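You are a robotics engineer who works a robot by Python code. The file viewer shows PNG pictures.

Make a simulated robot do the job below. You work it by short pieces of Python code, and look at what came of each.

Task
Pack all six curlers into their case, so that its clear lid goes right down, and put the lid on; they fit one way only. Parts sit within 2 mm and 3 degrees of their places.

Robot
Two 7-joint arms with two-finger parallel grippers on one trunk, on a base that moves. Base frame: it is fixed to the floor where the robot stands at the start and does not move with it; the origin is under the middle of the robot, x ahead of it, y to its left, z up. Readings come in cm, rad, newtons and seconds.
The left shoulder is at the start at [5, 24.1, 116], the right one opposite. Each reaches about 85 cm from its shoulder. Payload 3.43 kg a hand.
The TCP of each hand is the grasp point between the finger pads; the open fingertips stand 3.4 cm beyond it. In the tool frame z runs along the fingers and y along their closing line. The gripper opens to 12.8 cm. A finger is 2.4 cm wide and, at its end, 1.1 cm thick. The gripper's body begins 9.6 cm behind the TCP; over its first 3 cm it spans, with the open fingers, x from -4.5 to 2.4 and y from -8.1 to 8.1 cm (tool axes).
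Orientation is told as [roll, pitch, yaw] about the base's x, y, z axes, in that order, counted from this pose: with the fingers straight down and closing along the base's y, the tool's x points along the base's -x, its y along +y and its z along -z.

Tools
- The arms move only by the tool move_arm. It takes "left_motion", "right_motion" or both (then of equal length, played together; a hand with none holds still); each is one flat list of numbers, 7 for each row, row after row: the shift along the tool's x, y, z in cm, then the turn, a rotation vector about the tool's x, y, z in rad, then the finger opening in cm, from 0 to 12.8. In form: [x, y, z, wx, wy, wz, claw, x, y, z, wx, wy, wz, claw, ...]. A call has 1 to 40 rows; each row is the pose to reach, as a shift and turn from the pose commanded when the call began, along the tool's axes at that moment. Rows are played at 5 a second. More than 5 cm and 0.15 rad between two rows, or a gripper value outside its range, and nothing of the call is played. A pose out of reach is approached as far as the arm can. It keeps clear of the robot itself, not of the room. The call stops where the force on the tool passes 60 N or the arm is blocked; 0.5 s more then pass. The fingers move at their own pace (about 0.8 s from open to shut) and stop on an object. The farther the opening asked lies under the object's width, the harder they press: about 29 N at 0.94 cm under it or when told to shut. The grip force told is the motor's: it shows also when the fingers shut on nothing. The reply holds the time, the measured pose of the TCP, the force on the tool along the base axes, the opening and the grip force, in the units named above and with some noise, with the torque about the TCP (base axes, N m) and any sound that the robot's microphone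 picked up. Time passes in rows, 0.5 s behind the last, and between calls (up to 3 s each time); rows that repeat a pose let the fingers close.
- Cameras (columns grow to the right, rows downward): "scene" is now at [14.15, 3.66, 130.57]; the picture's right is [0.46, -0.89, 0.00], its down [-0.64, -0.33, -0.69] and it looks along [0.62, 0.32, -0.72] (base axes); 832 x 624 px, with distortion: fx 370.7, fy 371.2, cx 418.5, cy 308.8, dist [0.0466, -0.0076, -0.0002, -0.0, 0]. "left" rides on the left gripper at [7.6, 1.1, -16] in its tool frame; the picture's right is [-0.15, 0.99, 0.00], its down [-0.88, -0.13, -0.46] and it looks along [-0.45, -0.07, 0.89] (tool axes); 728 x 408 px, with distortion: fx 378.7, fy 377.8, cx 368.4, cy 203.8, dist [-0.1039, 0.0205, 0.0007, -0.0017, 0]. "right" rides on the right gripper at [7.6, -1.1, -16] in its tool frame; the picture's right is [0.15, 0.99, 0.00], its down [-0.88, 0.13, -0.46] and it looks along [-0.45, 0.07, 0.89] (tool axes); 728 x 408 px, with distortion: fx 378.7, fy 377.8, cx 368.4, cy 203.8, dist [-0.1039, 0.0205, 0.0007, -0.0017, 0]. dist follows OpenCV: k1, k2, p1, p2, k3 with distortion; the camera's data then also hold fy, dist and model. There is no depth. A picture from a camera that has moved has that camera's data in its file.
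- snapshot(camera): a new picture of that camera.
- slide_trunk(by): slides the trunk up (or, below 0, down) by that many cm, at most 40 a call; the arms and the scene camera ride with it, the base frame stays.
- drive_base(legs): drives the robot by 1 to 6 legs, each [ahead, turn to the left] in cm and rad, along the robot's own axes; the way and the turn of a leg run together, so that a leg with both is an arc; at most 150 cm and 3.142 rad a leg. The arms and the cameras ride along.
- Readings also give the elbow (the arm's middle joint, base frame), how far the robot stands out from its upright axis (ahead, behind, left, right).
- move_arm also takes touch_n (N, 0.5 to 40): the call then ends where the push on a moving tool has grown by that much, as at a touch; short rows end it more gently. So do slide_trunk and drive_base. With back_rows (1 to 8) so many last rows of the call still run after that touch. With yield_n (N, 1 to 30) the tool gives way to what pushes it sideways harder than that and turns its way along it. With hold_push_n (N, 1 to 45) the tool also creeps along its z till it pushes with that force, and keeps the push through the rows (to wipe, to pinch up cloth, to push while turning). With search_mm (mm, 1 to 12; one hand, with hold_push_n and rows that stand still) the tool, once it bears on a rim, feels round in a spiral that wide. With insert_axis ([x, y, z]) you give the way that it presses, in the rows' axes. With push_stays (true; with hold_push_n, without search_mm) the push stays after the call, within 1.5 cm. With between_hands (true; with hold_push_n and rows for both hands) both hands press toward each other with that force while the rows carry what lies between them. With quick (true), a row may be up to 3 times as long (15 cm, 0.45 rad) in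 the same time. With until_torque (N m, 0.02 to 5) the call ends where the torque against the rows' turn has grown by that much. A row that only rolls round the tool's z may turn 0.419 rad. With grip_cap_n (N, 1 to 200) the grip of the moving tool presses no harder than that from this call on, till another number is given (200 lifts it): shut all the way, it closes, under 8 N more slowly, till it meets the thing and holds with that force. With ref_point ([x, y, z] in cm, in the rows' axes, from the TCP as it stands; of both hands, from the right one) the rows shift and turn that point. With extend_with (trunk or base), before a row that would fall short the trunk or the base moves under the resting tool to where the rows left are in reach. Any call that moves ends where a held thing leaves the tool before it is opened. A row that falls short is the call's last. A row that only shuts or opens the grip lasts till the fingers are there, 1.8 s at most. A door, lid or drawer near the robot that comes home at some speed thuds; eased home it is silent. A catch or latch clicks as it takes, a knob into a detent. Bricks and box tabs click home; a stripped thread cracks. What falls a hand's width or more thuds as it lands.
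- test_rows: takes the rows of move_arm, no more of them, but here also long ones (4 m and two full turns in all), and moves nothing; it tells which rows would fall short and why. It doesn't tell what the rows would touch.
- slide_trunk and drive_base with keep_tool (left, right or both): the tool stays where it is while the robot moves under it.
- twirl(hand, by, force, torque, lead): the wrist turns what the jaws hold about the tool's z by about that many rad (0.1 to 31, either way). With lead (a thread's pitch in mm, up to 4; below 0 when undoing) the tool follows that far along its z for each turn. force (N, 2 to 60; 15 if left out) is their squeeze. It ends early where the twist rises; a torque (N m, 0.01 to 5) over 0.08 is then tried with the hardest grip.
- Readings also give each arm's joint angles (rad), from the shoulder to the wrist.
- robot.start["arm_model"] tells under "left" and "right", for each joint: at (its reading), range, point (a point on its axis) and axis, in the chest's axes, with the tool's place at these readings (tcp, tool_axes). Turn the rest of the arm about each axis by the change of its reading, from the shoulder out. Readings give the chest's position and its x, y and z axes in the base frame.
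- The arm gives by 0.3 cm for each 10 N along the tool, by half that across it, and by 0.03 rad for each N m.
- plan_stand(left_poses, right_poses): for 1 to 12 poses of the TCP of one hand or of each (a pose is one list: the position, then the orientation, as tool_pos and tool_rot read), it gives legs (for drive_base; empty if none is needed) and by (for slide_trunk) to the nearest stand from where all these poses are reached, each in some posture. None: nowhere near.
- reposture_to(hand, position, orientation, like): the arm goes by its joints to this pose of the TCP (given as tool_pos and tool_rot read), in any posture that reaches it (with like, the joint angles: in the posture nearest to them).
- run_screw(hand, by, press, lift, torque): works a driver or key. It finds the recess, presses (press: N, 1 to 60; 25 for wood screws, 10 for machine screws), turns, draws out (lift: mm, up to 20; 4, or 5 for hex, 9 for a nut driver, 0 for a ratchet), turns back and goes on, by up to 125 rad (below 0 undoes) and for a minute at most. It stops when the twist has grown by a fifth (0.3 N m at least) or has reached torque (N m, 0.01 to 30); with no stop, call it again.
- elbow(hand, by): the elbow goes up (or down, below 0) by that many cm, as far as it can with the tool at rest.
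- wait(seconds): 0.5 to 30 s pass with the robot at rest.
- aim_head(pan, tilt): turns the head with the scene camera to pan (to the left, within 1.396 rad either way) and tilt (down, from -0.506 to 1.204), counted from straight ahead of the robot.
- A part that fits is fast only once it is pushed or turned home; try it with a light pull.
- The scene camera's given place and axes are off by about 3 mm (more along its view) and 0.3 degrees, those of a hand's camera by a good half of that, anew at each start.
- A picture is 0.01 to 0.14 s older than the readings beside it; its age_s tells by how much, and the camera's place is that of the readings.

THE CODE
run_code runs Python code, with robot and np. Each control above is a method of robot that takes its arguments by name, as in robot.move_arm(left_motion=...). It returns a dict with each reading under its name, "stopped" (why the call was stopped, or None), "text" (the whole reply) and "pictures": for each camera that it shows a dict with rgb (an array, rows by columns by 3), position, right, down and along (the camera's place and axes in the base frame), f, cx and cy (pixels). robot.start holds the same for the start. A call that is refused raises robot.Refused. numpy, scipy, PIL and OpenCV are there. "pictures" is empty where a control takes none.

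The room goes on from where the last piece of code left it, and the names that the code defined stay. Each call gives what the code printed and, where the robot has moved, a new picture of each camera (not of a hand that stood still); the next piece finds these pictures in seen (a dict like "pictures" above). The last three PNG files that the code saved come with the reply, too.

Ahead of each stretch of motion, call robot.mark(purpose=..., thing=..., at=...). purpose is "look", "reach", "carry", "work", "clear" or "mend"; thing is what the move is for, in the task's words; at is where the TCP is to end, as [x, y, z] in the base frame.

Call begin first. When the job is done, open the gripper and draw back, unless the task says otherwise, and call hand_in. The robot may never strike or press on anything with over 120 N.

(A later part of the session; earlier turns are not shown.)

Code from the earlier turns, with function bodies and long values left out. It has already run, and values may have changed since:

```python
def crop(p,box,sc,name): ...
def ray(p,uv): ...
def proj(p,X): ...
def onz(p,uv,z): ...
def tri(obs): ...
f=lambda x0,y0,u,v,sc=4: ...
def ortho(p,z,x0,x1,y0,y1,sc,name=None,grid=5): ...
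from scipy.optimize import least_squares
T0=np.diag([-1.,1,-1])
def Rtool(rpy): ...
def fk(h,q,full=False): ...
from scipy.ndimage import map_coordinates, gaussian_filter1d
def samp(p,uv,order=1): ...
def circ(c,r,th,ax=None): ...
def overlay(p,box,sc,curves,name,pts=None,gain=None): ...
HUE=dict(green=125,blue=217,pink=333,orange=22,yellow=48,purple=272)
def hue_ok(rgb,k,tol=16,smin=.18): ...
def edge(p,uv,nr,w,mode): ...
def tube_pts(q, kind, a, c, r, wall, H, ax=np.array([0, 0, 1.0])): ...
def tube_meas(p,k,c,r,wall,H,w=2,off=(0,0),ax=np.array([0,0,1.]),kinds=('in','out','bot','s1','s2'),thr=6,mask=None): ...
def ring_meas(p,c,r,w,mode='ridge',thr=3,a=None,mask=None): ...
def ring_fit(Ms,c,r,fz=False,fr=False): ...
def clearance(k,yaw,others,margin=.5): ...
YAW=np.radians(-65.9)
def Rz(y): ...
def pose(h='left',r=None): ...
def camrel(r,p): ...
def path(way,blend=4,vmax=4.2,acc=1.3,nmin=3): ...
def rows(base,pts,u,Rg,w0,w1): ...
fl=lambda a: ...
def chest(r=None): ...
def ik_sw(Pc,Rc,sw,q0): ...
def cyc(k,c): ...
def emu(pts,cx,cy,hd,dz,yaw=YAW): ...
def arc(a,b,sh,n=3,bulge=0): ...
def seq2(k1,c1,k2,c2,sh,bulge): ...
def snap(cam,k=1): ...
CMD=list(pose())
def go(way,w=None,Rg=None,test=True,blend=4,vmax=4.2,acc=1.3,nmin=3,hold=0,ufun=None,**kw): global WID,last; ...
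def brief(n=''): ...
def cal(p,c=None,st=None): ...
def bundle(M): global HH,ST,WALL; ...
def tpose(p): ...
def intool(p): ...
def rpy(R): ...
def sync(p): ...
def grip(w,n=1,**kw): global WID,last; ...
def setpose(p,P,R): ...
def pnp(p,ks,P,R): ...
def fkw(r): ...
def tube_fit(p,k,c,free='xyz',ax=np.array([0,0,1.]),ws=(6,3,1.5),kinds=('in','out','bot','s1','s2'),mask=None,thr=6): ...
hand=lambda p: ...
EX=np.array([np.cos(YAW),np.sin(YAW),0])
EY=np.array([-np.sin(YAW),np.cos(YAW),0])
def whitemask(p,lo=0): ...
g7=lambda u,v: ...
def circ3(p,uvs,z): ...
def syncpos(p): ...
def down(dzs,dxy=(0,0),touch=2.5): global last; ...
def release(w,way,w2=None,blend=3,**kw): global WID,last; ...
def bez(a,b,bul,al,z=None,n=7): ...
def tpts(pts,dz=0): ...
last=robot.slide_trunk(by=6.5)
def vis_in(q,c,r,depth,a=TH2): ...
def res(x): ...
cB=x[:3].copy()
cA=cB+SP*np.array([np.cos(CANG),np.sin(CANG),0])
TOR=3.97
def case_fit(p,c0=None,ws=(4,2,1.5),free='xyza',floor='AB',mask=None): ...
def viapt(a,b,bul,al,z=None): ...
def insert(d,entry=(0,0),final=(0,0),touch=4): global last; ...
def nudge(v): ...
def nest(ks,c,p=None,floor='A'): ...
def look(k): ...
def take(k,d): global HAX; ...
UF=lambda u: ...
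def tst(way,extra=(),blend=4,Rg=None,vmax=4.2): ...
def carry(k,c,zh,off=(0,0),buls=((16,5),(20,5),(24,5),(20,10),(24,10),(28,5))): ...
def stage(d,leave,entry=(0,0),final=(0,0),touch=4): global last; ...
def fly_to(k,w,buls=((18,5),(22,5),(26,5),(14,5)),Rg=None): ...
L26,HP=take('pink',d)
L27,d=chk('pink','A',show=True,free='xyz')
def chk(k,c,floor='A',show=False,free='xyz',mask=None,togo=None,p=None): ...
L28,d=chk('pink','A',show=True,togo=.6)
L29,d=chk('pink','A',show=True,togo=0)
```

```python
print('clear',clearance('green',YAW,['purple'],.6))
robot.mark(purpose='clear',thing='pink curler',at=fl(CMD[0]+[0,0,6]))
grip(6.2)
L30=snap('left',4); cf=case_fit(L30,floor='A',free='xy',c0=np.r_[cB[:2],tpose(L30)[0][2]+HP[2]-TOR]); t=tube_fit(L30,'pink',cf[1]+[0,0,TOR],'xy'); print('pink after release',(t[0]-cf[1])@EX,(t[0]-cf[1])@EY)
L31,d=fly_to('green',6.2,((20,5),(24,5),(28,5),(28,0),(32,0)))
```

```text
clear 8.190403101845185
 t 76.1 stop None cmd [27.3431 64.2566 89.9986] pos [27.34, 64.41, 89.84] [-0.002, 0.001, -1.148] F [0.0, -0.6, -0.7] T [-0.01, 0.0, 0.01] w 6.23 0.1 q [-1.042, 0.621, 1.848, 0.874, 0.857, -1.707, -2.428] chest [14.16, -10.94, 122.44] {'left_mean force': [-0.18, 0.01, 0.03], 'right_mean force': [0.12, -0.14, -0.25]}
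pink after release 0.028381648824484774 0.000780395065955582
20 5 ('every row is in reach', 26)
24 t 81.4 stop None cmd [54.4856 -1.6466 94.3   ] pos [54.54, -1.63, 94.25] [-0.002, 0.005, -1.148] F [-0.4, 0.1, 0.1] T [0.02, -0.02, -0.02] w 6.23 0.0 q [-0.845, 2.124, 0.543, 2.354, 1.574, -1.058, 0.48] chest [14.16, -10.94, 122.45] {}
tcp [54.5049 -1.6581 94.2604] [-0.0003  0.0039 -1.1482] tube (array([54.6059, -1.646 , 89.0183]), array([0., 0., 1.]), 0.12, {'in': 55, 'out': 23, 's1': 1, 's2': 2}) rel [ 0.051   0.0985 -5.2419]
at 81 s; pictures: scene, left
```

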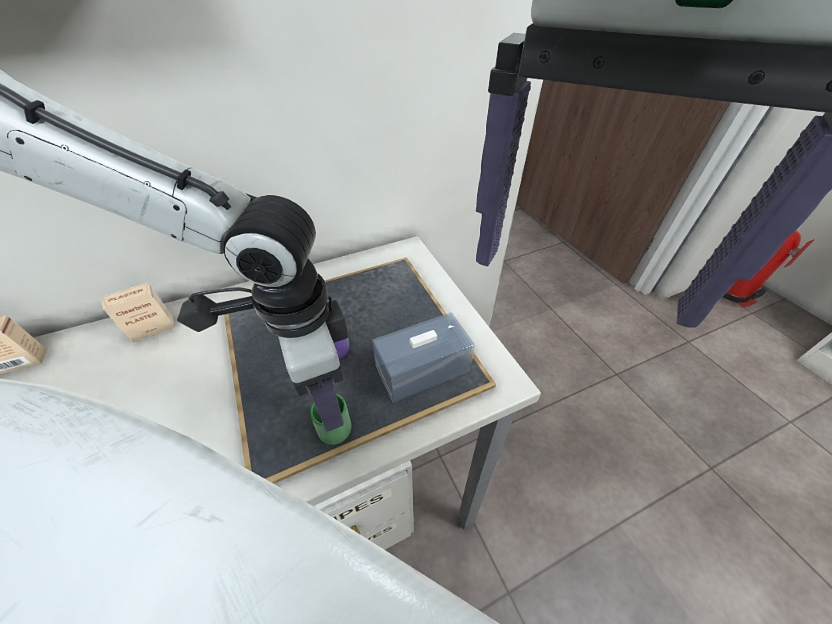

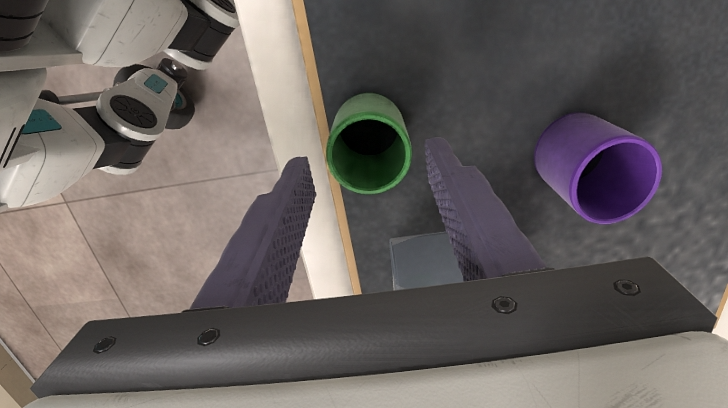

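```python
HUE['green']=108
L31,d=look('green')
L32,HP=take('green',d)
assert 4.7<last['left_width']<5.1
carry('green','A',97.5,off=(.03,-.06),buls=((20,5),(24,5),(28,5),(24,10),(28,0)))
L33,d=chk('green','A',show=True,togo=last['left_tool_pos'][2]-89.85+(HP[2]+.6876))
```

```text
tcp [54.5049 -1.6581 94.2604] [-0.0003  0.0039 -1.1482] tube (array([54.6077, -1.6402, 89.0274]), array([0., 0., 1.]), 0.16, {'in': 55, 'out': 34, 'bot': 18, 's1': 7, 's2': 11}) rel [ 0.0464  0.1026 -5.2328]
5 t 82.6 stop None cmd [54.5199 -1.6593 89.717 ] pos [54.68, -1.6, 89.68] [-0.002, 0.003, -1.148] F [0.7, -0.4, -0.5] T [0.0, 0.01, 0.0] w 6.23 0.0 q [-0.97, 2.201, 0.476, 2.311, 1.438, -0.913, 0.555] chest [14.16, -10.93, 122.46] {}
 t 84.0 stop None cmd [54.5199 -1.6593 89.717 ] pos [54.69, -1.6, 89.68] [-0.002, 0.003, -1.148] F [-0.7, -0.1, 0.2] T [0.01, -0.03, -0.01] w 4.92 13.7 q [-0.97, 2.201, 0.476, 2.309, 1.438, -0.913, 0.553] chest [14.16, -10.94, 122.46] {'left_mean force': [0.2, -0.14, -0.14], 'right_mean force': [-0.05, -0.19, 0.1]}
vertical in hand [-0.0022 -0.0016  1.    ]
(array([ 0.0144,  0.0756, -0.6394]), array([-0.0016, -0.0025,  1.    ]), 0.16, {'in': 65, 'out': 31, 'bot': 19, 's1': 5, 's2': 10})
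(array([ 0.0118,  0.0774, -0.6363]), array([-0.0022,  0.    ,  1.    ]), 0.15, {'in': 65, 'out': 31, 'bot': 18, 's1': 5, 's2': 10}) [54.7302 -1.4299 89.6554] [-0.0016  0.0022 -1.1519]
20 5 ('every row is in reach', 27)
24 t 89.4 stop None cmd [27.3082 64.3979 97.5   ] pos [27.5, 64.58, 97.31] [-0.002, 0.003, -1.149] F [-0.6, -0.5, 0.2] T [0.0, 0.01, -0.07] w 4.92 14.1 q [-1.161, 0.651, 1.977, 0.927, 0.888, -1.852, -2.402] chest [14.16, -10.94, 122.46] {}
tcp [27.4961 64.4057 97.4196] [-0.0004  0.0041 -1.1518] held now [ 0.0186  0.0744 -0.6363] (0.2, {'in': 31, 'out': 32, 'bot': 9, 's1': 4, 's2': 3}) was [ 0.0118  0.0774 -0.6363]
case (array([30.2724, 58.3396, 85.7058]), array([27.4172, 64.5757, 85.7058]), 114.6, 0.32, [10, 59, 10]) 
  bottom-collar EX 0.185 EY 0.077 top EX 0.197 EY 0.080 to go down 7.11
case (array([30.3054, 58.3127, 85.3019]), array([27.4502, 64.5488, 85.3019]), 114.6, 0.62, [6, 64, 9]) 
  bottom-collar EX 0.147 EY 0.058 top EX 0.159 EY 0.061 to go down 7.51
at 89 s; pictures: scene, left, a.png
```

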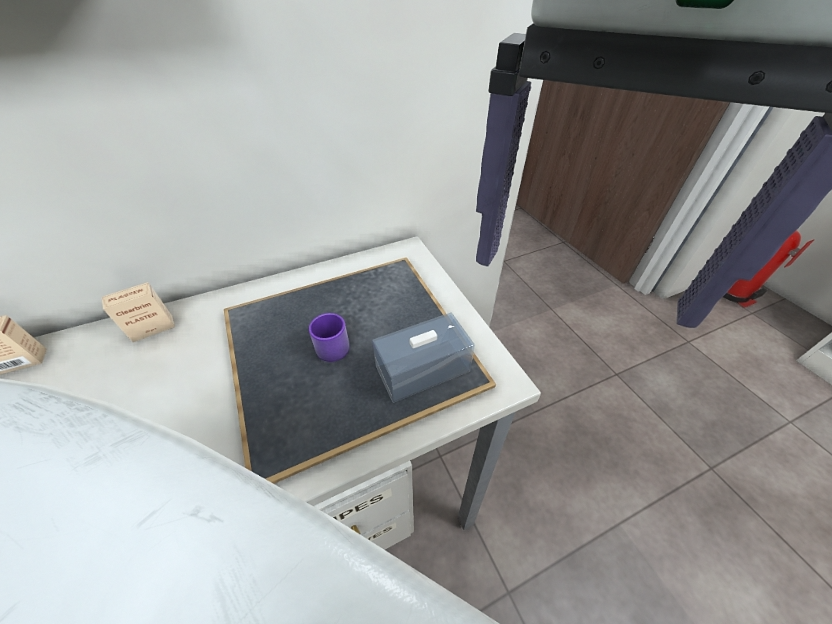

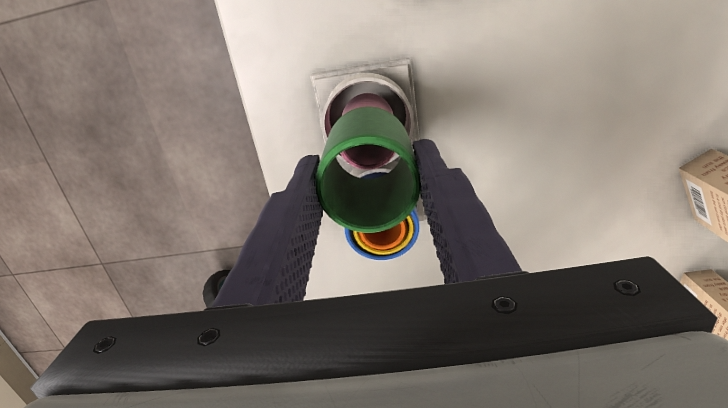

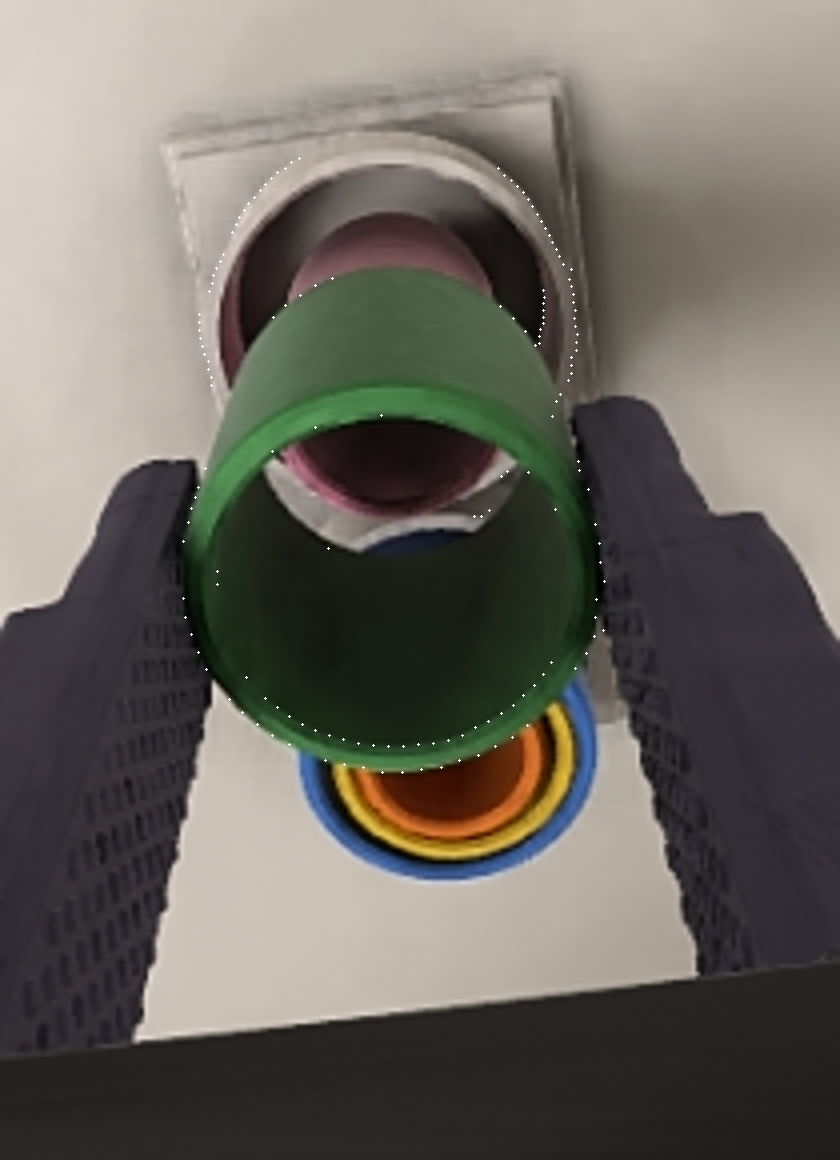

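```python
def shift(pa,pb,box):
    from scipy.ndimage import gaussian_filter
    def prep(p):
        g=np.log(p['rgbf'].mean(2)+10); return gaussian_filter(g,.8)-gaussian_filter(g,3)
    A,B=prep(pa),prep(pb); yy,xx=np.mgrid[box[1]:box[3],box[0]:box[2]]; a=A[yy,xx].ravel(); best=None
    for x0 in [(i,j) for i in(-2,0,2) for j in(-2,0,2)]:
        z=least_squares(lambda x:map_coordinates(B,[yy.ravel()+x[1],xx.ravel()+x[0]],order=1)-a,np.array(x0)+.01,loss='soft_l1',f_scale=.02,diff_step=None)
        if best is None or z.cost<best.cost: best=z
    return best.x
print('case end',shift(L27,L33,(308,54,416,82)),'left',shift(L27,L33,(308,66,326,125)),'right',shift(L27,L33,(405,54,422,125)),'nest',shift(L27,L33,(358,240,410,264)))
def inner_chk(p,k,cc,togo):
    P,R=tpose(p); top=P+R@T0@HP; bot=P+R@T0@(HP-6.33*HAX)
    for kinds in (('out',),('bot',),('out','bot')):
        t=tube_fit(p,k,np.r_[cc[:2],top[2]-togo],'xy',kinds=kinds,ws=(4,2,1.5)); d=bot-t[0]; print(kinds,'held-inner EX %.3f EY %.3f'%(d@EX,d@EY),t[2:])
inner_chk(L33,'pink',cA,7.51)
```

```text
case end [-0.489   1.7758] left [-0.6359  1.7282] right [-0.2768  2.3509] nest [-0.4719  2.2098]
('out',) held-inner EX -0.026 EY 0.049 (0.38, {'out': 22})
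('bot',) held-inner EX -0.040 EY 0.061 (0.09, {'bot': 22})
('out', 'bot') held-inner EX -0.036 EY 0.057 (0.12, {'out': 21, 'bot': 22})
at 89 s; pictures: none, as the robot has not moved
```

```python
d=-.035*EX+.04*EY; d[2]=7.51
stage(d,.6,(.0,0),(.04,0))
L34,d=chk('green','A',show=True,togo=last['left_tool_pos'][2]-89.85+(HP[2]+.6876))
print('vs L28',shift(L28,L34,(292,66,430,96)),shift(L28,L34,(292,84,312,140)),shift(L28,L34,(415,66,436,135)))
```

```text
16 t 93.0 stop None cmd [27.3023 64.3131 90.59  ] pos [27.46, 64.41, 90.45] [-0.002, 0.003, -1.148] F [0.4, 0.3, 0.8] T [0.01, -0.02, 0.04] w 4.92 13.2 q [-1.047, 0.623, 1.861, 0.878, 0.853, -1.717, -2.428] chest [14.16, -10.93, 122.46] {}
went 6.86 of 6.91
tcp [27.3288 64.4    90.5706] [-0.0017  0.0028 -1.1513] held now [ 0.013   0.082  -0.6363] (0.2, {'in': 25, 'out': 29, 'bot': 19, 's1': 4, 's2': 12}) was [ 0.0118  0.0774 -0.6363]
case (array([30.2466, 58.2693, 85.8162]), array([27.3914, 64.5054, 85.8162]), 114.6, 0.31, [17, 45, 8]) 
  bottom-collar EX 0.077 EY -0.035 top EX 0.081 EY -0.024 to go down 0.15
case (array([30.2515, 58.1829, 85.3128]), array([27.3963, 64.419 , 85.3128]), 114.6, 0.31, [9, 45, 10]) 
  bottom-collar EX -0.004 EY -0.004 top EX -0.000 EY 0.007 to go down 0.65
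vs L28 [ 0.1125 -1.2527] [ 0.1245 -1.2582] [ 0.0989 -1.4472]
at 93 s; pictures: scene, left, a.png
```

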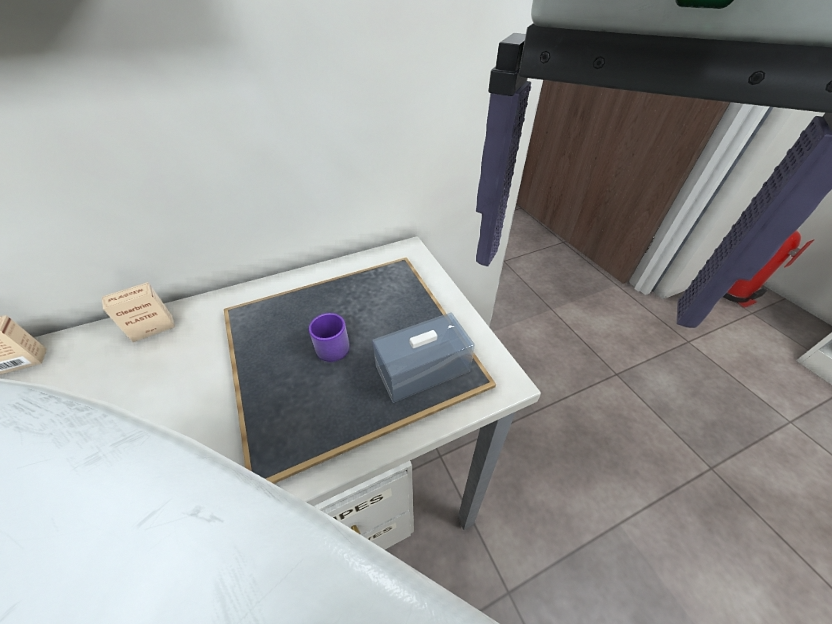

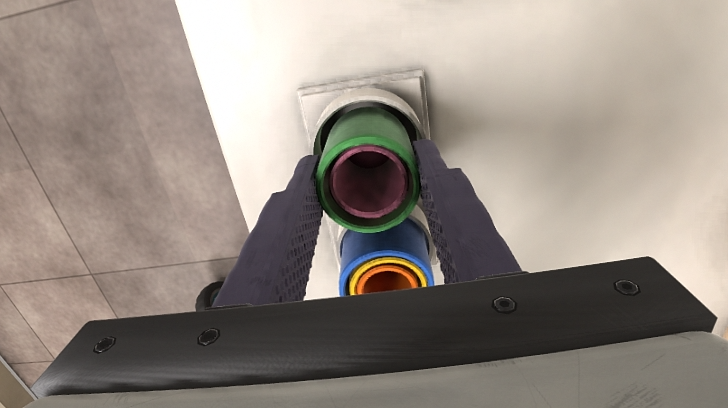

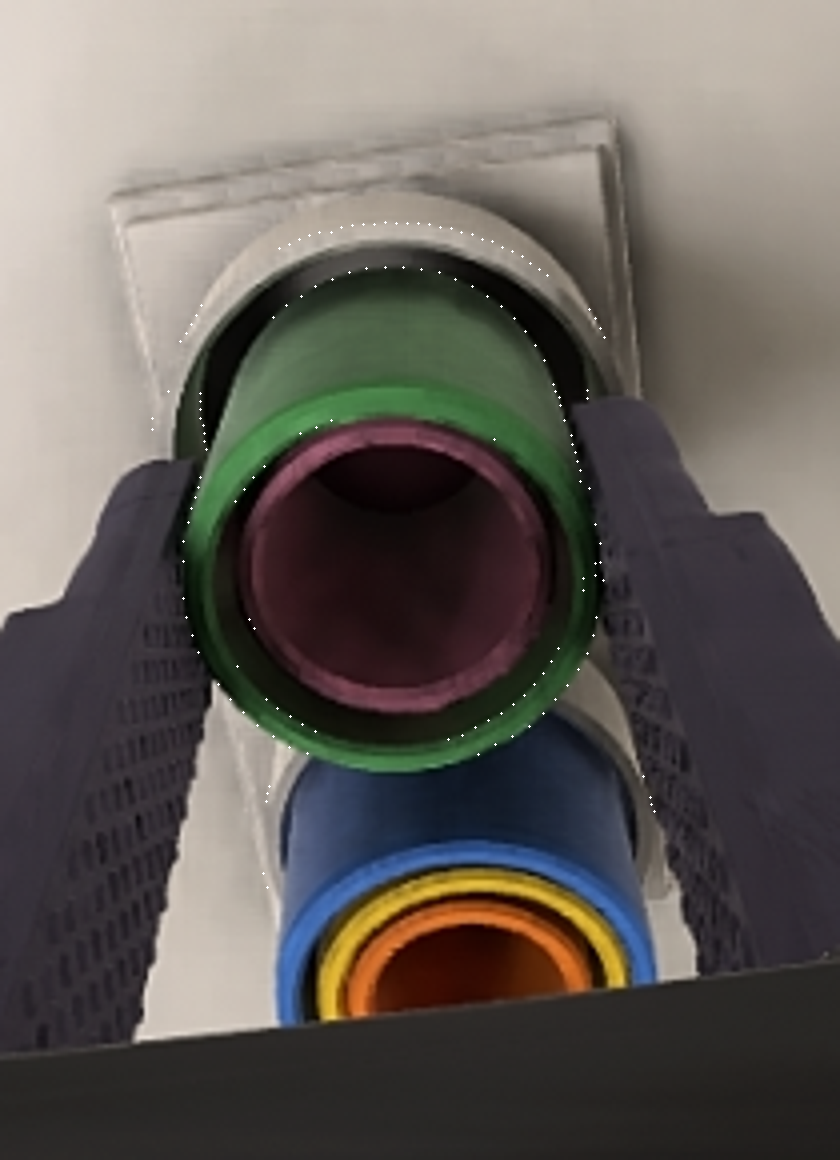

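```python
down([.15,.35,.5,.62,.75,.9,1.05,1.2],touch=3.5)
L35,d=chk('green','A',show=True,togo=0)
print('vs L29',shift(L29,L35,(292,66,430,96)))
```

```text
8 t 95.0 stop stopped in row 7 (left hand): the force on the tool changed by as much as was asked; the commanded pose now lies on the row's line, as far along as the tool got cmd [27.3023 64.3131 89.93  ] pos [27.41, 64.26, 89.79] [-0.002, 0.003, -1.148] F [-0.3, -0.4, 0.9] T [0.01, 0.01, -0.04] w 4.92 13.6 q [-1.037, 0.623, 1.85, 0.869, 0.85, -1.703, -2.431] chest [14.16, -10.94, 122.46] {}
tcp [27.3631 64.4249 89.9689] [-0.0019  0.0031 -1.1502] held now [ 0.01    0.0815 -0.6363] (0.22, {'in': 9, 'out': 32, 'bot': 16, 's1': 5, 's2': 12}) was [ 0.0118  0.0774 -0.6363]
case (array([30.2273, 58.2903, 85.7954]), array([27.372 , 64.5264, 85.7954]), 114.6, 0.42, [20, 46, 8]) 
  bottom-collar EX 0.093 EY 0.015 top EX 0.099 EY 0.027 to go down -0.43
case (array([30.2269, 58.2079, 85.3623]), array([27.3717, 64.444 , 85.3623]), 114.6, 0.57, [14, 47, 9]) 
  bottom-collar EX 0.018 EY 0.048 top EX 0.024 EY 0.060 to go down 0.00
vs L29 [-0.1511  1.446 ]
at 95 s; pictures: scene, left, a.png
```

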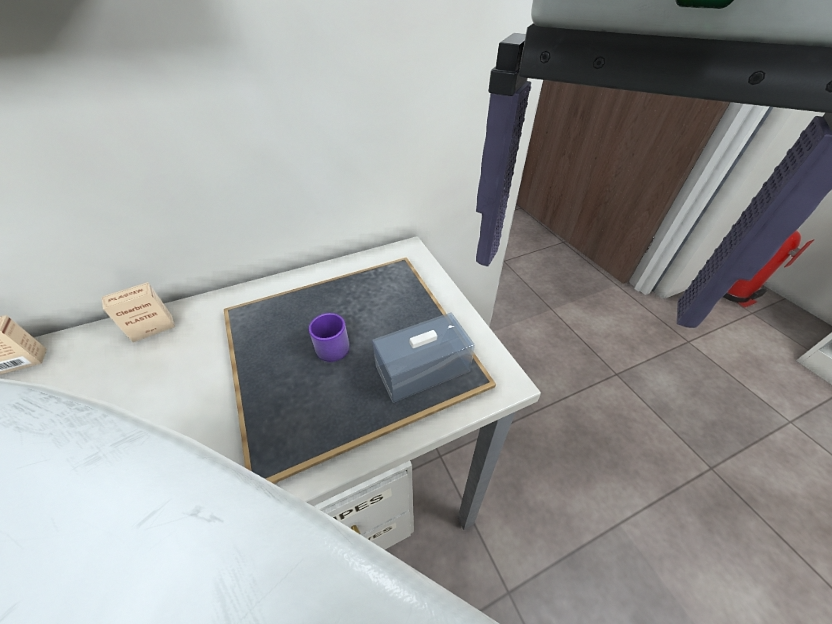

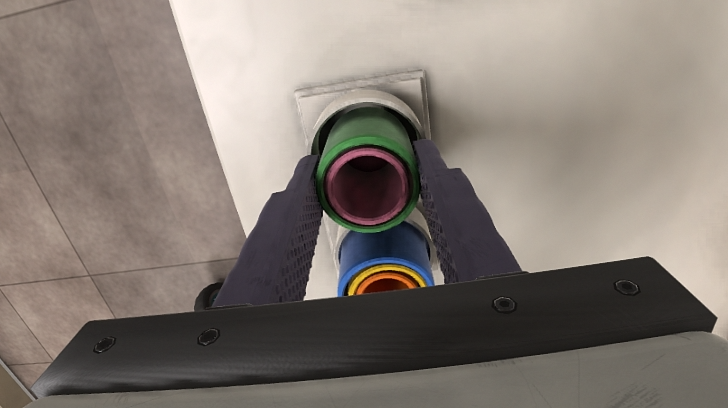

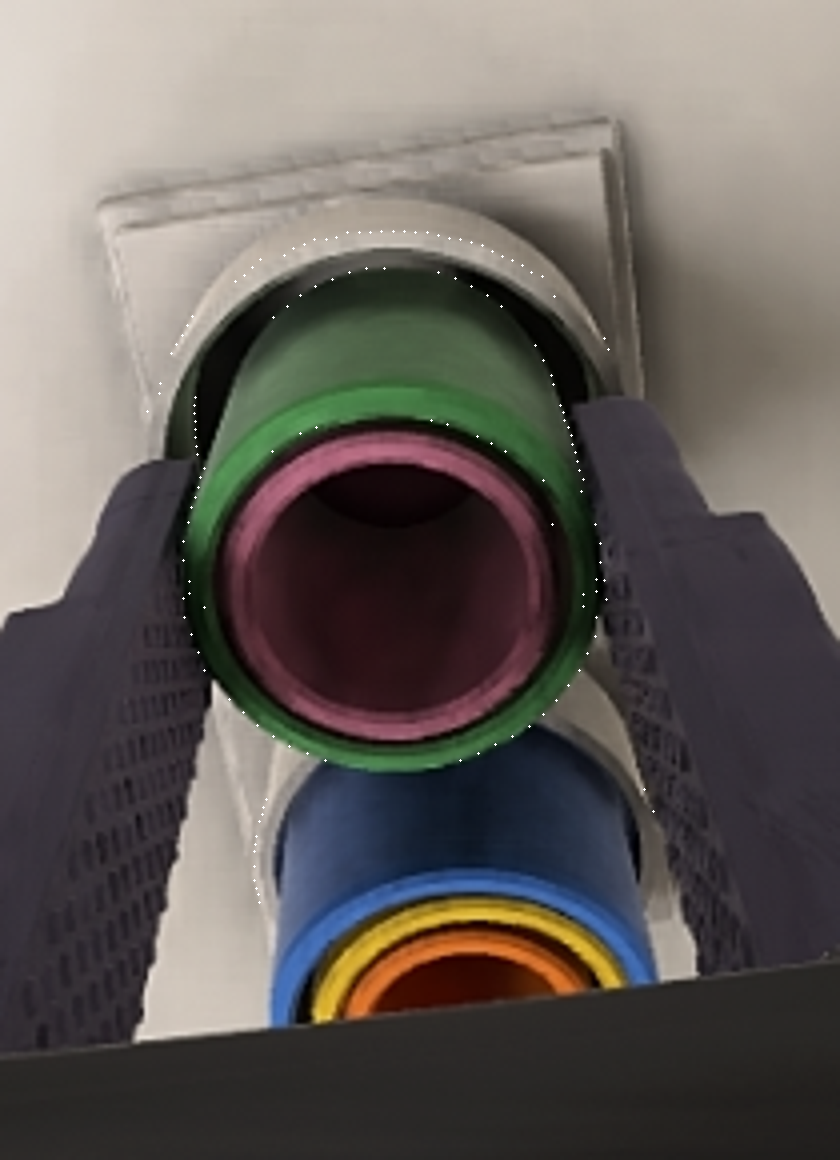

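```python
HPg=HP.copy()
robot.mark(purpose='clear',thing='green curler',at=fl(CMD[0]+[0,0,6]))
grip(7.2)
L36=snap('left',4)
L37,d=fly_to('purple',7.2,((17,5),(20,5),(24,5),(28,0)))
```

```text
t 95.5 stop None cmd [27.3023 64.3131 89.93  ] pos [27.4, 64.26, 89.79] [-0.002, 0.003, -1.148] F [0.7, -0.1, 0.3] T [0.0, -0.02, 0.03] w 7.2 0.0 q [-1.037, 0.623, 1.85, 0.869, 0.85, -1.703, -2.431] chest [14.16, -10.94, 122.46] {'left_mean force': [-0.18, 0.18, -0.06], 'right_mean force': [0.07, 0.17, -0.24]}
17 5 ('every row is in reach', 26)
24 t 100.7 stop None cmd [70.0527  1.0457 94.3   ] pos [70.18, 1.07, 94.11] [-0.002, 0.005, -1.148] F [-1.0, -0.4, -0.2] T [0.01, 0.0, 0.03] w 7.2 0.3 q [-0.941, 2.168, 0.557, 1.785, 1.843, -1.063, -0.105] chest [14.16, -10.95, 122.6] {}
tcp [70.149   0.9936 94.1822] [-0.0003  0.0037 -1.1506] tube (array([70.1248,  0.9884, 88.9405]), array([0., 0., 1.]), 0.21, {'in': 51, 'out': 37, 'bot': 13, 's1': 8, 's2': 9}) rel [ 0.0143 -0.0227 -5.2417]
at 101 s; pictures: scene, left
```

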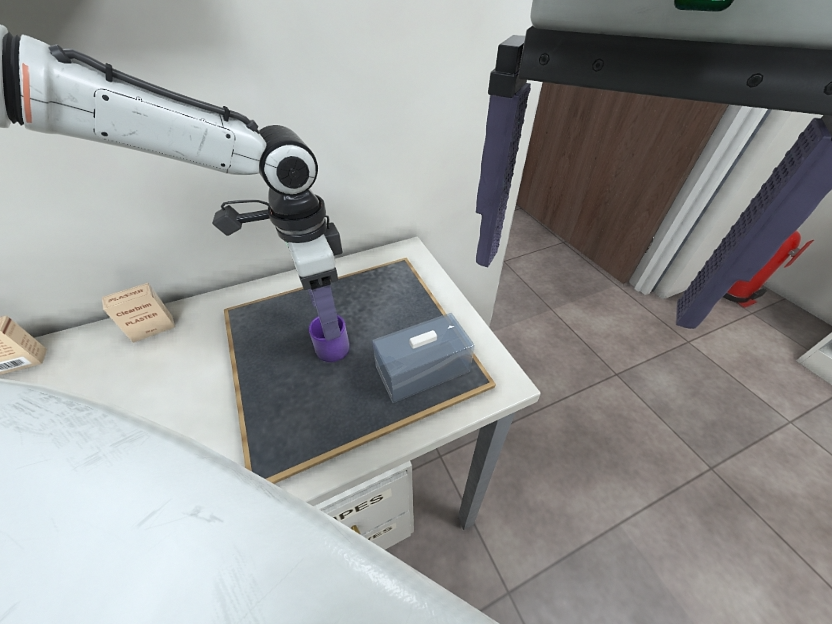

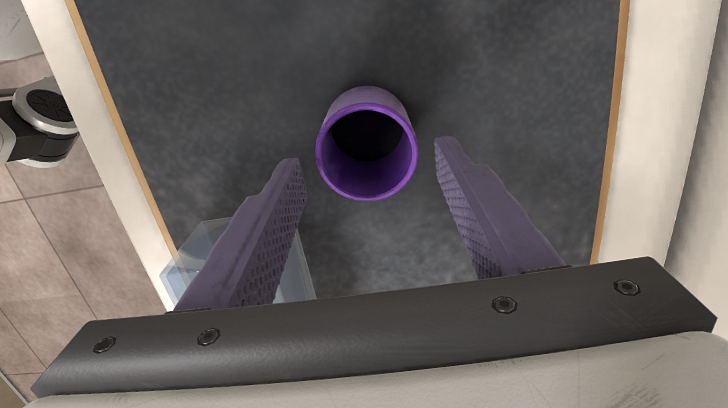

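```python
L38,HP=take('purple',d)
assert 5.7<last['left_width']<6.1
carry('purple','A',97.5,off=(.06,-.08),buls=((18,5),(22,5),(26,5),(24,10),(28,0)))
tg=last['left_tool_pos'][2]-89.85+(HP[2]+.6876)
L39,d=chk('purple','A',show=True,togo=tg)
print('case end',shift(L27,L39,(308,54,416,82)),'left',shift(L27,L39,(308,66,322,115)),'right',shift(L27,L39,(408,54,422,105)),'nest',shift(L27,L39,(362,246,410,264)))
inner_chk(L39,'green',cA,tg)
```

```text
5 t 102.0 stop None cmd [69.96    1.0099 89.7083] pos [70.1, 1.05, 89.48] [-0.002, 0.003, -1.148] F [-0.8, -0.4, 1.2] T [-0.01, 0.02, 0.03] w 7.2 0.3 q [-1.028, 2.234, 0.485, 1.758, 1.84, -0.908, -0.094] chest [14.16, -10.96, 122.57] {}
 t 103.4 stop None cmd [69.96    1.0099 89.7083] pos [70.1, 1.06, 89.5] [0.0, 0.003, -1.148] F [0.6, -1.0, -0.2] T [0.04, -0.04, 0.02] w 5.91 13.2 q [-1.026, 2.234, 0.485, 1.758, 1.838, -0.908, -0.093] chest [14.16, -10.95, 122.57] {'left_mean force': [-0.02, -0.19, 0.04], 'right_mean force': [0.04, 0.09, -0.2]}
vertical in hand [-0.0025  0.0006  1.    ]
(array([-0.1049,  0.0804, -0.1829]), array([-0.0106,  0.0016,  0.9999]), 0.28, {'in': 57, 'out': 11, 'bot': 17, 's1': 7, 's2': 4})
(array([ 0.0025,  0.0818, -0.6093]), array([-0.0025,  0.    ,  1.    ]), 0.18, {'in': 62, 'out': 34, 'bot': 17, 's1': 6, 's2': 5}) [70.0691  1.1223 89.7101] [ 0.0006  0.0025 -1.1505]
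18 5 ('every row is in reach', 28)
25 t 109.0 stop None cmd [27.301  64.3542 97.5   ] pos [27.36, 64.33, 97.45] [0.0, 0.003, -1.149] F [-0.4, 0.2, 0.1] T [-0.01, -0.01, 0.01] w 5.91 13.9 q [-1.161, 0.646, 1.976, 0.934, 0.89, -1.852, -2.4] chest [14.15, -10.95, 122.58] {}
tcp [27.4585 64.212  97.4121] [ 0.0013  0.0035 -1.15  ] held now [ 0.0043  0.0812 -0.6093] (0.2, {'in': 33, 'out': 30, 'bot': 9, 's1': 4, 's2': 5}) was [ 0.0025  0.0818 -0.6093]
case (array([30.1642, 58.435 , 86.0357]), array([27.309 , 64.6711, 86.0357]), 114.6, 0.35, [1, 50, 5]) 
  bottom-collar EX 0.475 EY 0.040 top EX 0.481 EY 0.032 to go down 6.80
case (array([30.2757, 58.3228, 85.1546]), array([27.4204, 64.5589, 85.1546]), 114.6, 0.59, [0, 54, 1]) 
  bottom-collar EX 0.327 EY -0.016 top EX 0.333 EY -0.024 to go down 7.68
case end [0.6212 0.9144] left [0.5378 1.1075] right [ 0.6494 -0.3992] nest [1.     1.4508]
('out',) held-inner EX -0.005 EY -0.061 (0.14, {'out': 23})
('bot',) held-inner EX -0.024 EY -0.086 (0.08, {'bot': 11})
('out', 'bot') held-inner EX -0.008 EY -0.066 (0.14, {'out': 23, 'bot': 9})
at 109 s; pictures: scene, left, a.png
```

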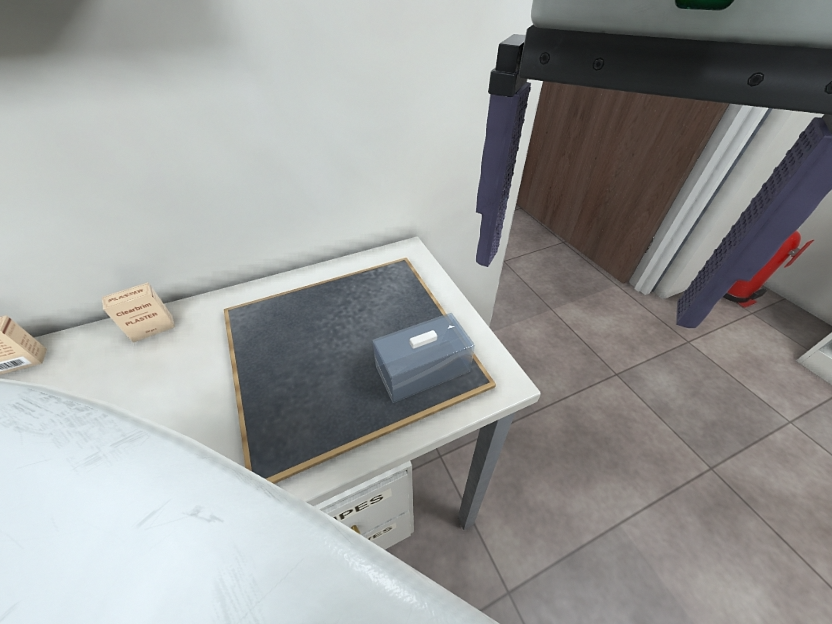

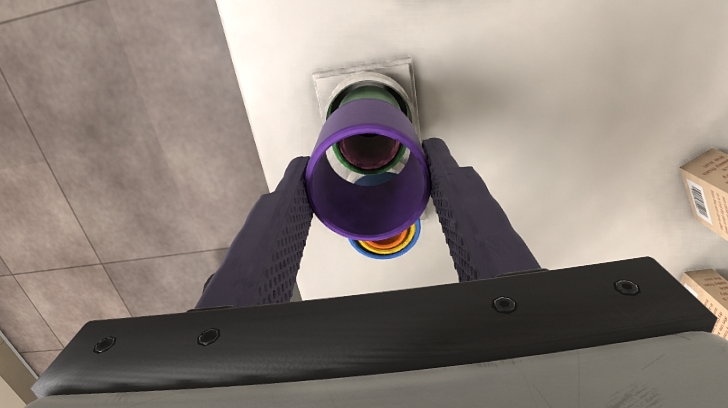

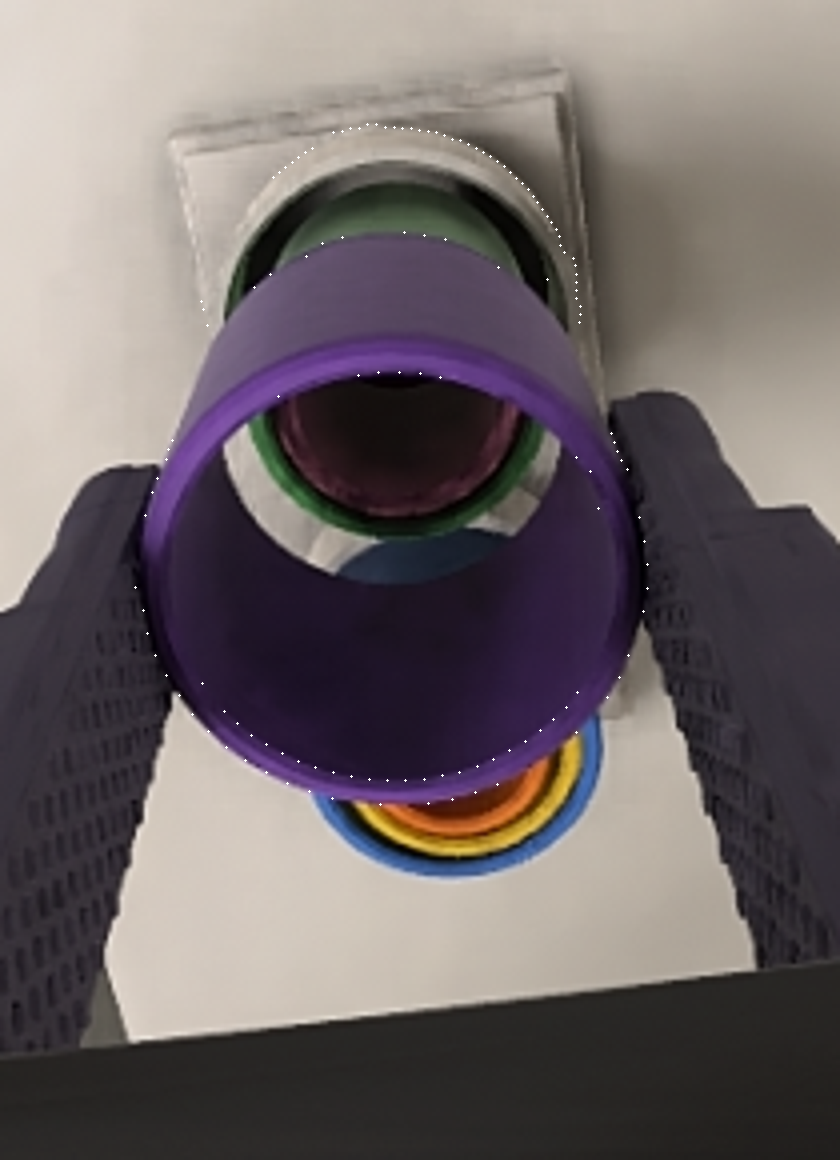

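```python
d=.01*EX-.02*EY; d[2]=tg
stage(d,2.8,(.02,.01),(.04,0))
tg=last['left_tool_pos'][2]-89.85+(HP[2]+.6876)
L40,d=chk('purple','A',show=True,togo=tg)
inner_chk(L40,'green',cA,tg)
def plane_shift(pa,pb,za,zb,ex=(-4.6,-3.0),ey=(-4.6,4.6),c=None):
    # shift of the case between two pictures, on the plane of its plate
    from scipy.ndimage import gaussian_filter
    c=cA if c is None else c
    def orth(p,z):
        u=np.arange(ex[0]-1,ex[1]+1,.04); v=np.arange(ey[0]-1,ey[1]+1,.04); U,V_=np.meshgrid(u,v,indexing='ij')
        X=np.r_[c[:2],z]+U[...,None]*EX+V_[...,None]*EY; g=np.log(samp(p,proj(cal(p),X).reshape(*U.shape,2)).mean(2)+10)
        return gaussian_filter(g,1.5)-gaussian_filter(g,5)
    A,B=orth(pa,za),orth(pb,zb); yy,xx=np.mgrid[25:A.shape[0]-25,25:A.shape[1]-25]; a=A[yy,xx].ravel(); best=None
    for x0 in [(i,j) for i in(-4,0,4) for j in(-4,0,4)]:
        z=least_squares(lambda x:map_coordinates(B,[yy.ravel()+x[0],xx.ravel()+x[1]],order=1)-a,np.array(x0)+.01,loss='soft_l1',f_scale=.02)
        if best is None or z.cost<best.cost: best=z
    return best.x*.04
A27=case_fit(L27,floor='A',free='xyz')[1]
def by_plate(p,togo):
    P,R=tpose(p); top=P+R@T0@HP; bot=P+R@T0@(HP-6.33*HAX); zr=top[2]-TOR-togo
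    sh=plane_shift(L27,p,A27[2]-2.5,zr-2.5); cc=np.r_[A27[:2],zr]+sh[0]*EX+sh[1]*EY; d=bot-cc; print('by plate EX %.3f EY %.3f'%(d@EX,d@EY)); d[2]=togo; return d
by_plate(L39,7.68); d=by_plate(L40,tg)
```

```text
12 t 111.7 stop None cmd [27.3315 64.335  92.6217] pos [27.35, 64.23, 92.41] [-0.002, 0.003, -1.148] F [-0.1, 0.4, -0.6] T [-0.02, 0.04, 0.0] w 5.91 13.8 q [-1.077, 0.625, 1.89, 0.908, 0.866, -1.759, -2.414] chest [14.16, -10.94, 122.58] {}
went 5.04 of 4.88
tcp [27.4998 64.2834 92.5185] [-0.0023  0.0019 -1.1509] held now [ 0.008   0.0804 -0.6093] (0.17, {'in': 44, 'out': 36, 'bot': 11, 's1': 6, 's2': 5}) was [ 0.0025  0.0818 -0.6093]
case (array([30.2753, 58.4056, 85.4375]), array([27.42  , 64.6417, 85.4375]), 114.6, 0.47, [9, 39, 1]) 
  bottom-collar EX 0.365 EY -0.007 top EX 0.361 EY 0.007 to go down 2.50
case (array([30.2933, 58.3808, 85.3007]), array([27.4381, 64.6169, 85.3007]), 114.6, 0.55, [8, 43, 1]) 
  bottom-collar EX 0.335 EY -0.014 top EX 0.331 EY 0.001 to go down 2.64
('out',) held-inner EX 0.262 EY -0.186 (0.15, {'out': 10})
Traceback (most recent call last):
  File "code55", line 6, in <module>
    inner_chk(L40,'green',cA,tg)
    ~~~~~~~~~^^^^^^^^^^^^^^^^^^^
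  File "code50", line 15, in inner_chk
    t=tube_fit(p,k,np.r_[cc[:2],top[2]-togo],'xy',kinds=kinds,ws=(4,2,1.5)); d=bot-t[0]; print(kinds,'held-inner EX %.3f EY %.3f'%(d@EX,d@EY),t[2:])
  File "code20", line 25, in tube_fit
    z=least_squares(res,np.zeros(5),loss='cauchy',f_scale=.4); c,ax=un(z.x)
  File "code20", line 24, in res
    cc,a_=un(x); return np.r_[np.concatenate([((proj(q,tube_pts(q,kind,a,cc,RAD[k],WALL,HH,a_))-m)*nr).sum(1) for _,_,kind,a,m,nr in M]),x*1e-3]
                              ~~~~~~~~~~~~~~^^^^^^^^^^^^^^^^^^^^^^^^^^^^^^^^^^^^^^^^^^^^^^^^^^^^^^^^^^^^^^^^^^^^^^^^^^^^^^^^^^^^^^^^^^^^
ValueError: need at least one array to concatenate
at 112 s; pictures: scene, left, a.png
```

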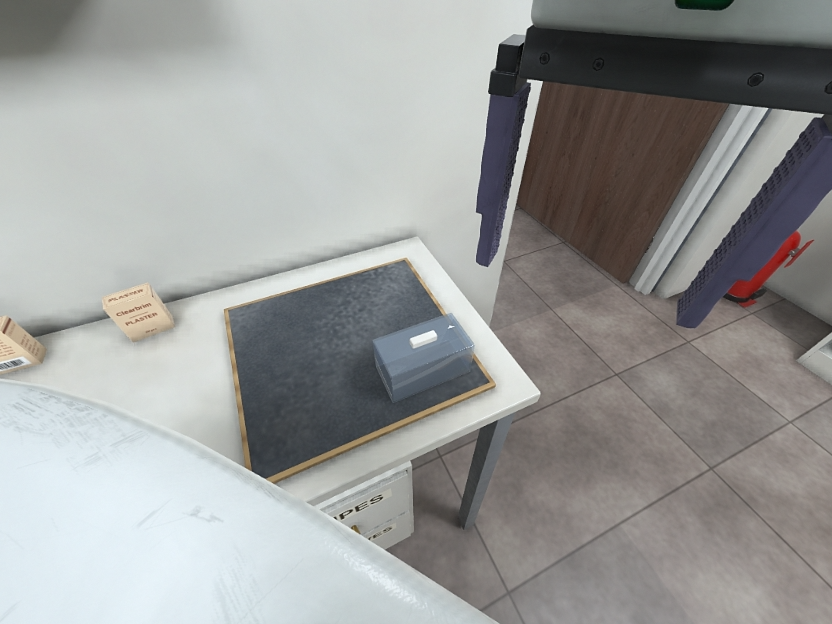

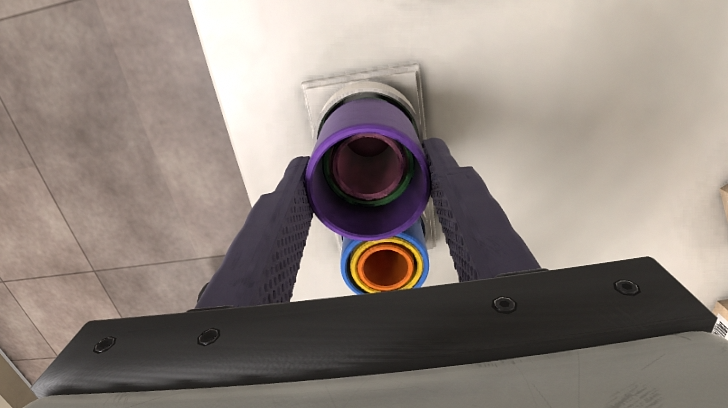

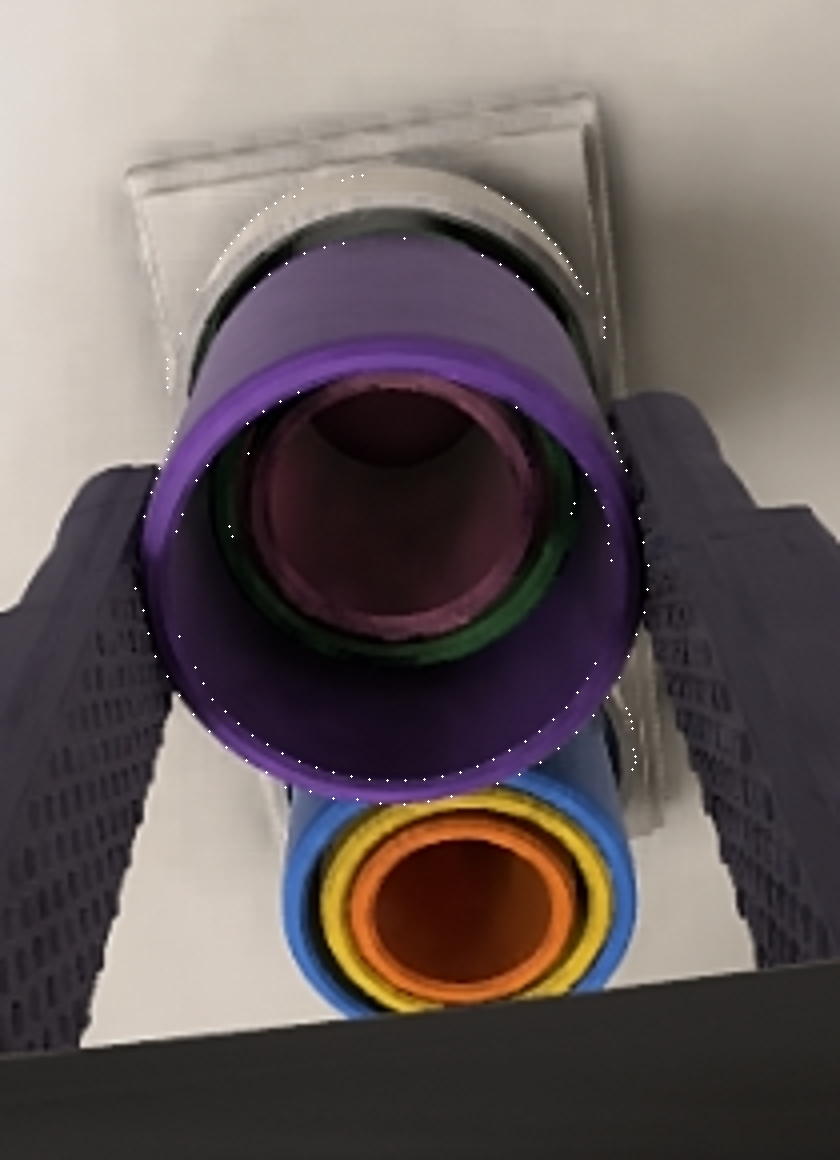

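```python
def plane_shift(pa,pb,za,zb,ex=(-4.6,-3.0),ey=(-4.6,4.6),c=None):
    from scipy.ndimage import gaussian_filter
    c=cA if c is None else c
    def orth(p,z):
        u=np.arange(ex[0]-1,ex[1]+1,.04); v=np.arange(ey[0]-1,ey[1]+1,.04); U,V_=np.meshgrid(u,v,indexing='ij')
        X=np.r_[c[:2],z]+U[...,None]*EX+V_[...,None]*EY; g=np.log(samp(p,proj(cal(p),X).reshape(*U.shape,2)).mean(2)+10)
        return gaussian_filter(g,1.5)-gaussian_filter(g,5)
    A,B=orth(pa,za),orth(pb,zb); yy,xx=np.mgrid[25:A.shape[0]-25,25:A.shape[1]-25]; a=A[yy,xx].ravel(); best=None
    for x0 in [(i,j) for i in(-4,0,4) for j in(-4,0,4)]:
        z=least_squares(lambda x:map_coordinates(B,[yy.ravel()+x[0],xx.ravel()+x[1]],order=1)-a,np.array(x0)+.01,loss='soft_l1',f_scale=.02)
        if best is None or z.cost<best.cost: best=z
    return best.x*.04
A27=case_fit(L27,floor='A',free='xyz')[1]
def by_plate(p,togo):
    P,R=tpose(p); top=P+R@T0@HP; bot=P+R@T0@(HP-6.33*HAX); zr=top[2]-TOR-togo
    sh=plane_shift(L27,p,A27[2]-2.5,zr-2.5); cc=np.r_[A27[:2],zr]+sh[0]*EX+sh[1]*EY; d=bot-cc; print('by plate EX %.3f EY %.3f'%(d@EX,d@EY)); d[2]=togo; return d
by_plate(L39,7.68); d=by_plate(L40,tg)
```

```text
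by plate EX 0.021 EY -0.039
by plate EX 0.104 EY 0.024
at 112 s; pictures: none, as the robot has not moved
```

```python
d[:2]*=.6
insert(d)
L41=snap('left',4); tg=last['left_tool_pos'][2]-89.85+(HP[2]+.6876); print(tg); by_plate(L41,0)
overlay(cal(L41),(270,40,480,330),4,[],'a.png',gain=(0,230));
```

```text
12 t 114.5 stop stopped in row 11 (left hand): the force on the tool changed by as much as was asked; the commanded pose now lies on the row's line, as far along as the tool got cmd [27.2929 64.3858 90.0517] pos [27.34, 64.51, 89.84] [0.0, 0.003, -1.148] F [-0.8, -0.3, 0.7] T [0.04, 0.01, 0.03] w 5.91 13.5 q [-1.04, 0.625, 1.848, 0.86, 0.853, -1.698, -2.435] chest [14.16, -10.96, 122.58] {}
went 2.57 of 2.64
0.06834152746415101
by plate EX -0.080 EY 0.020
at 114 s; pictures: scene, left, a.png
```

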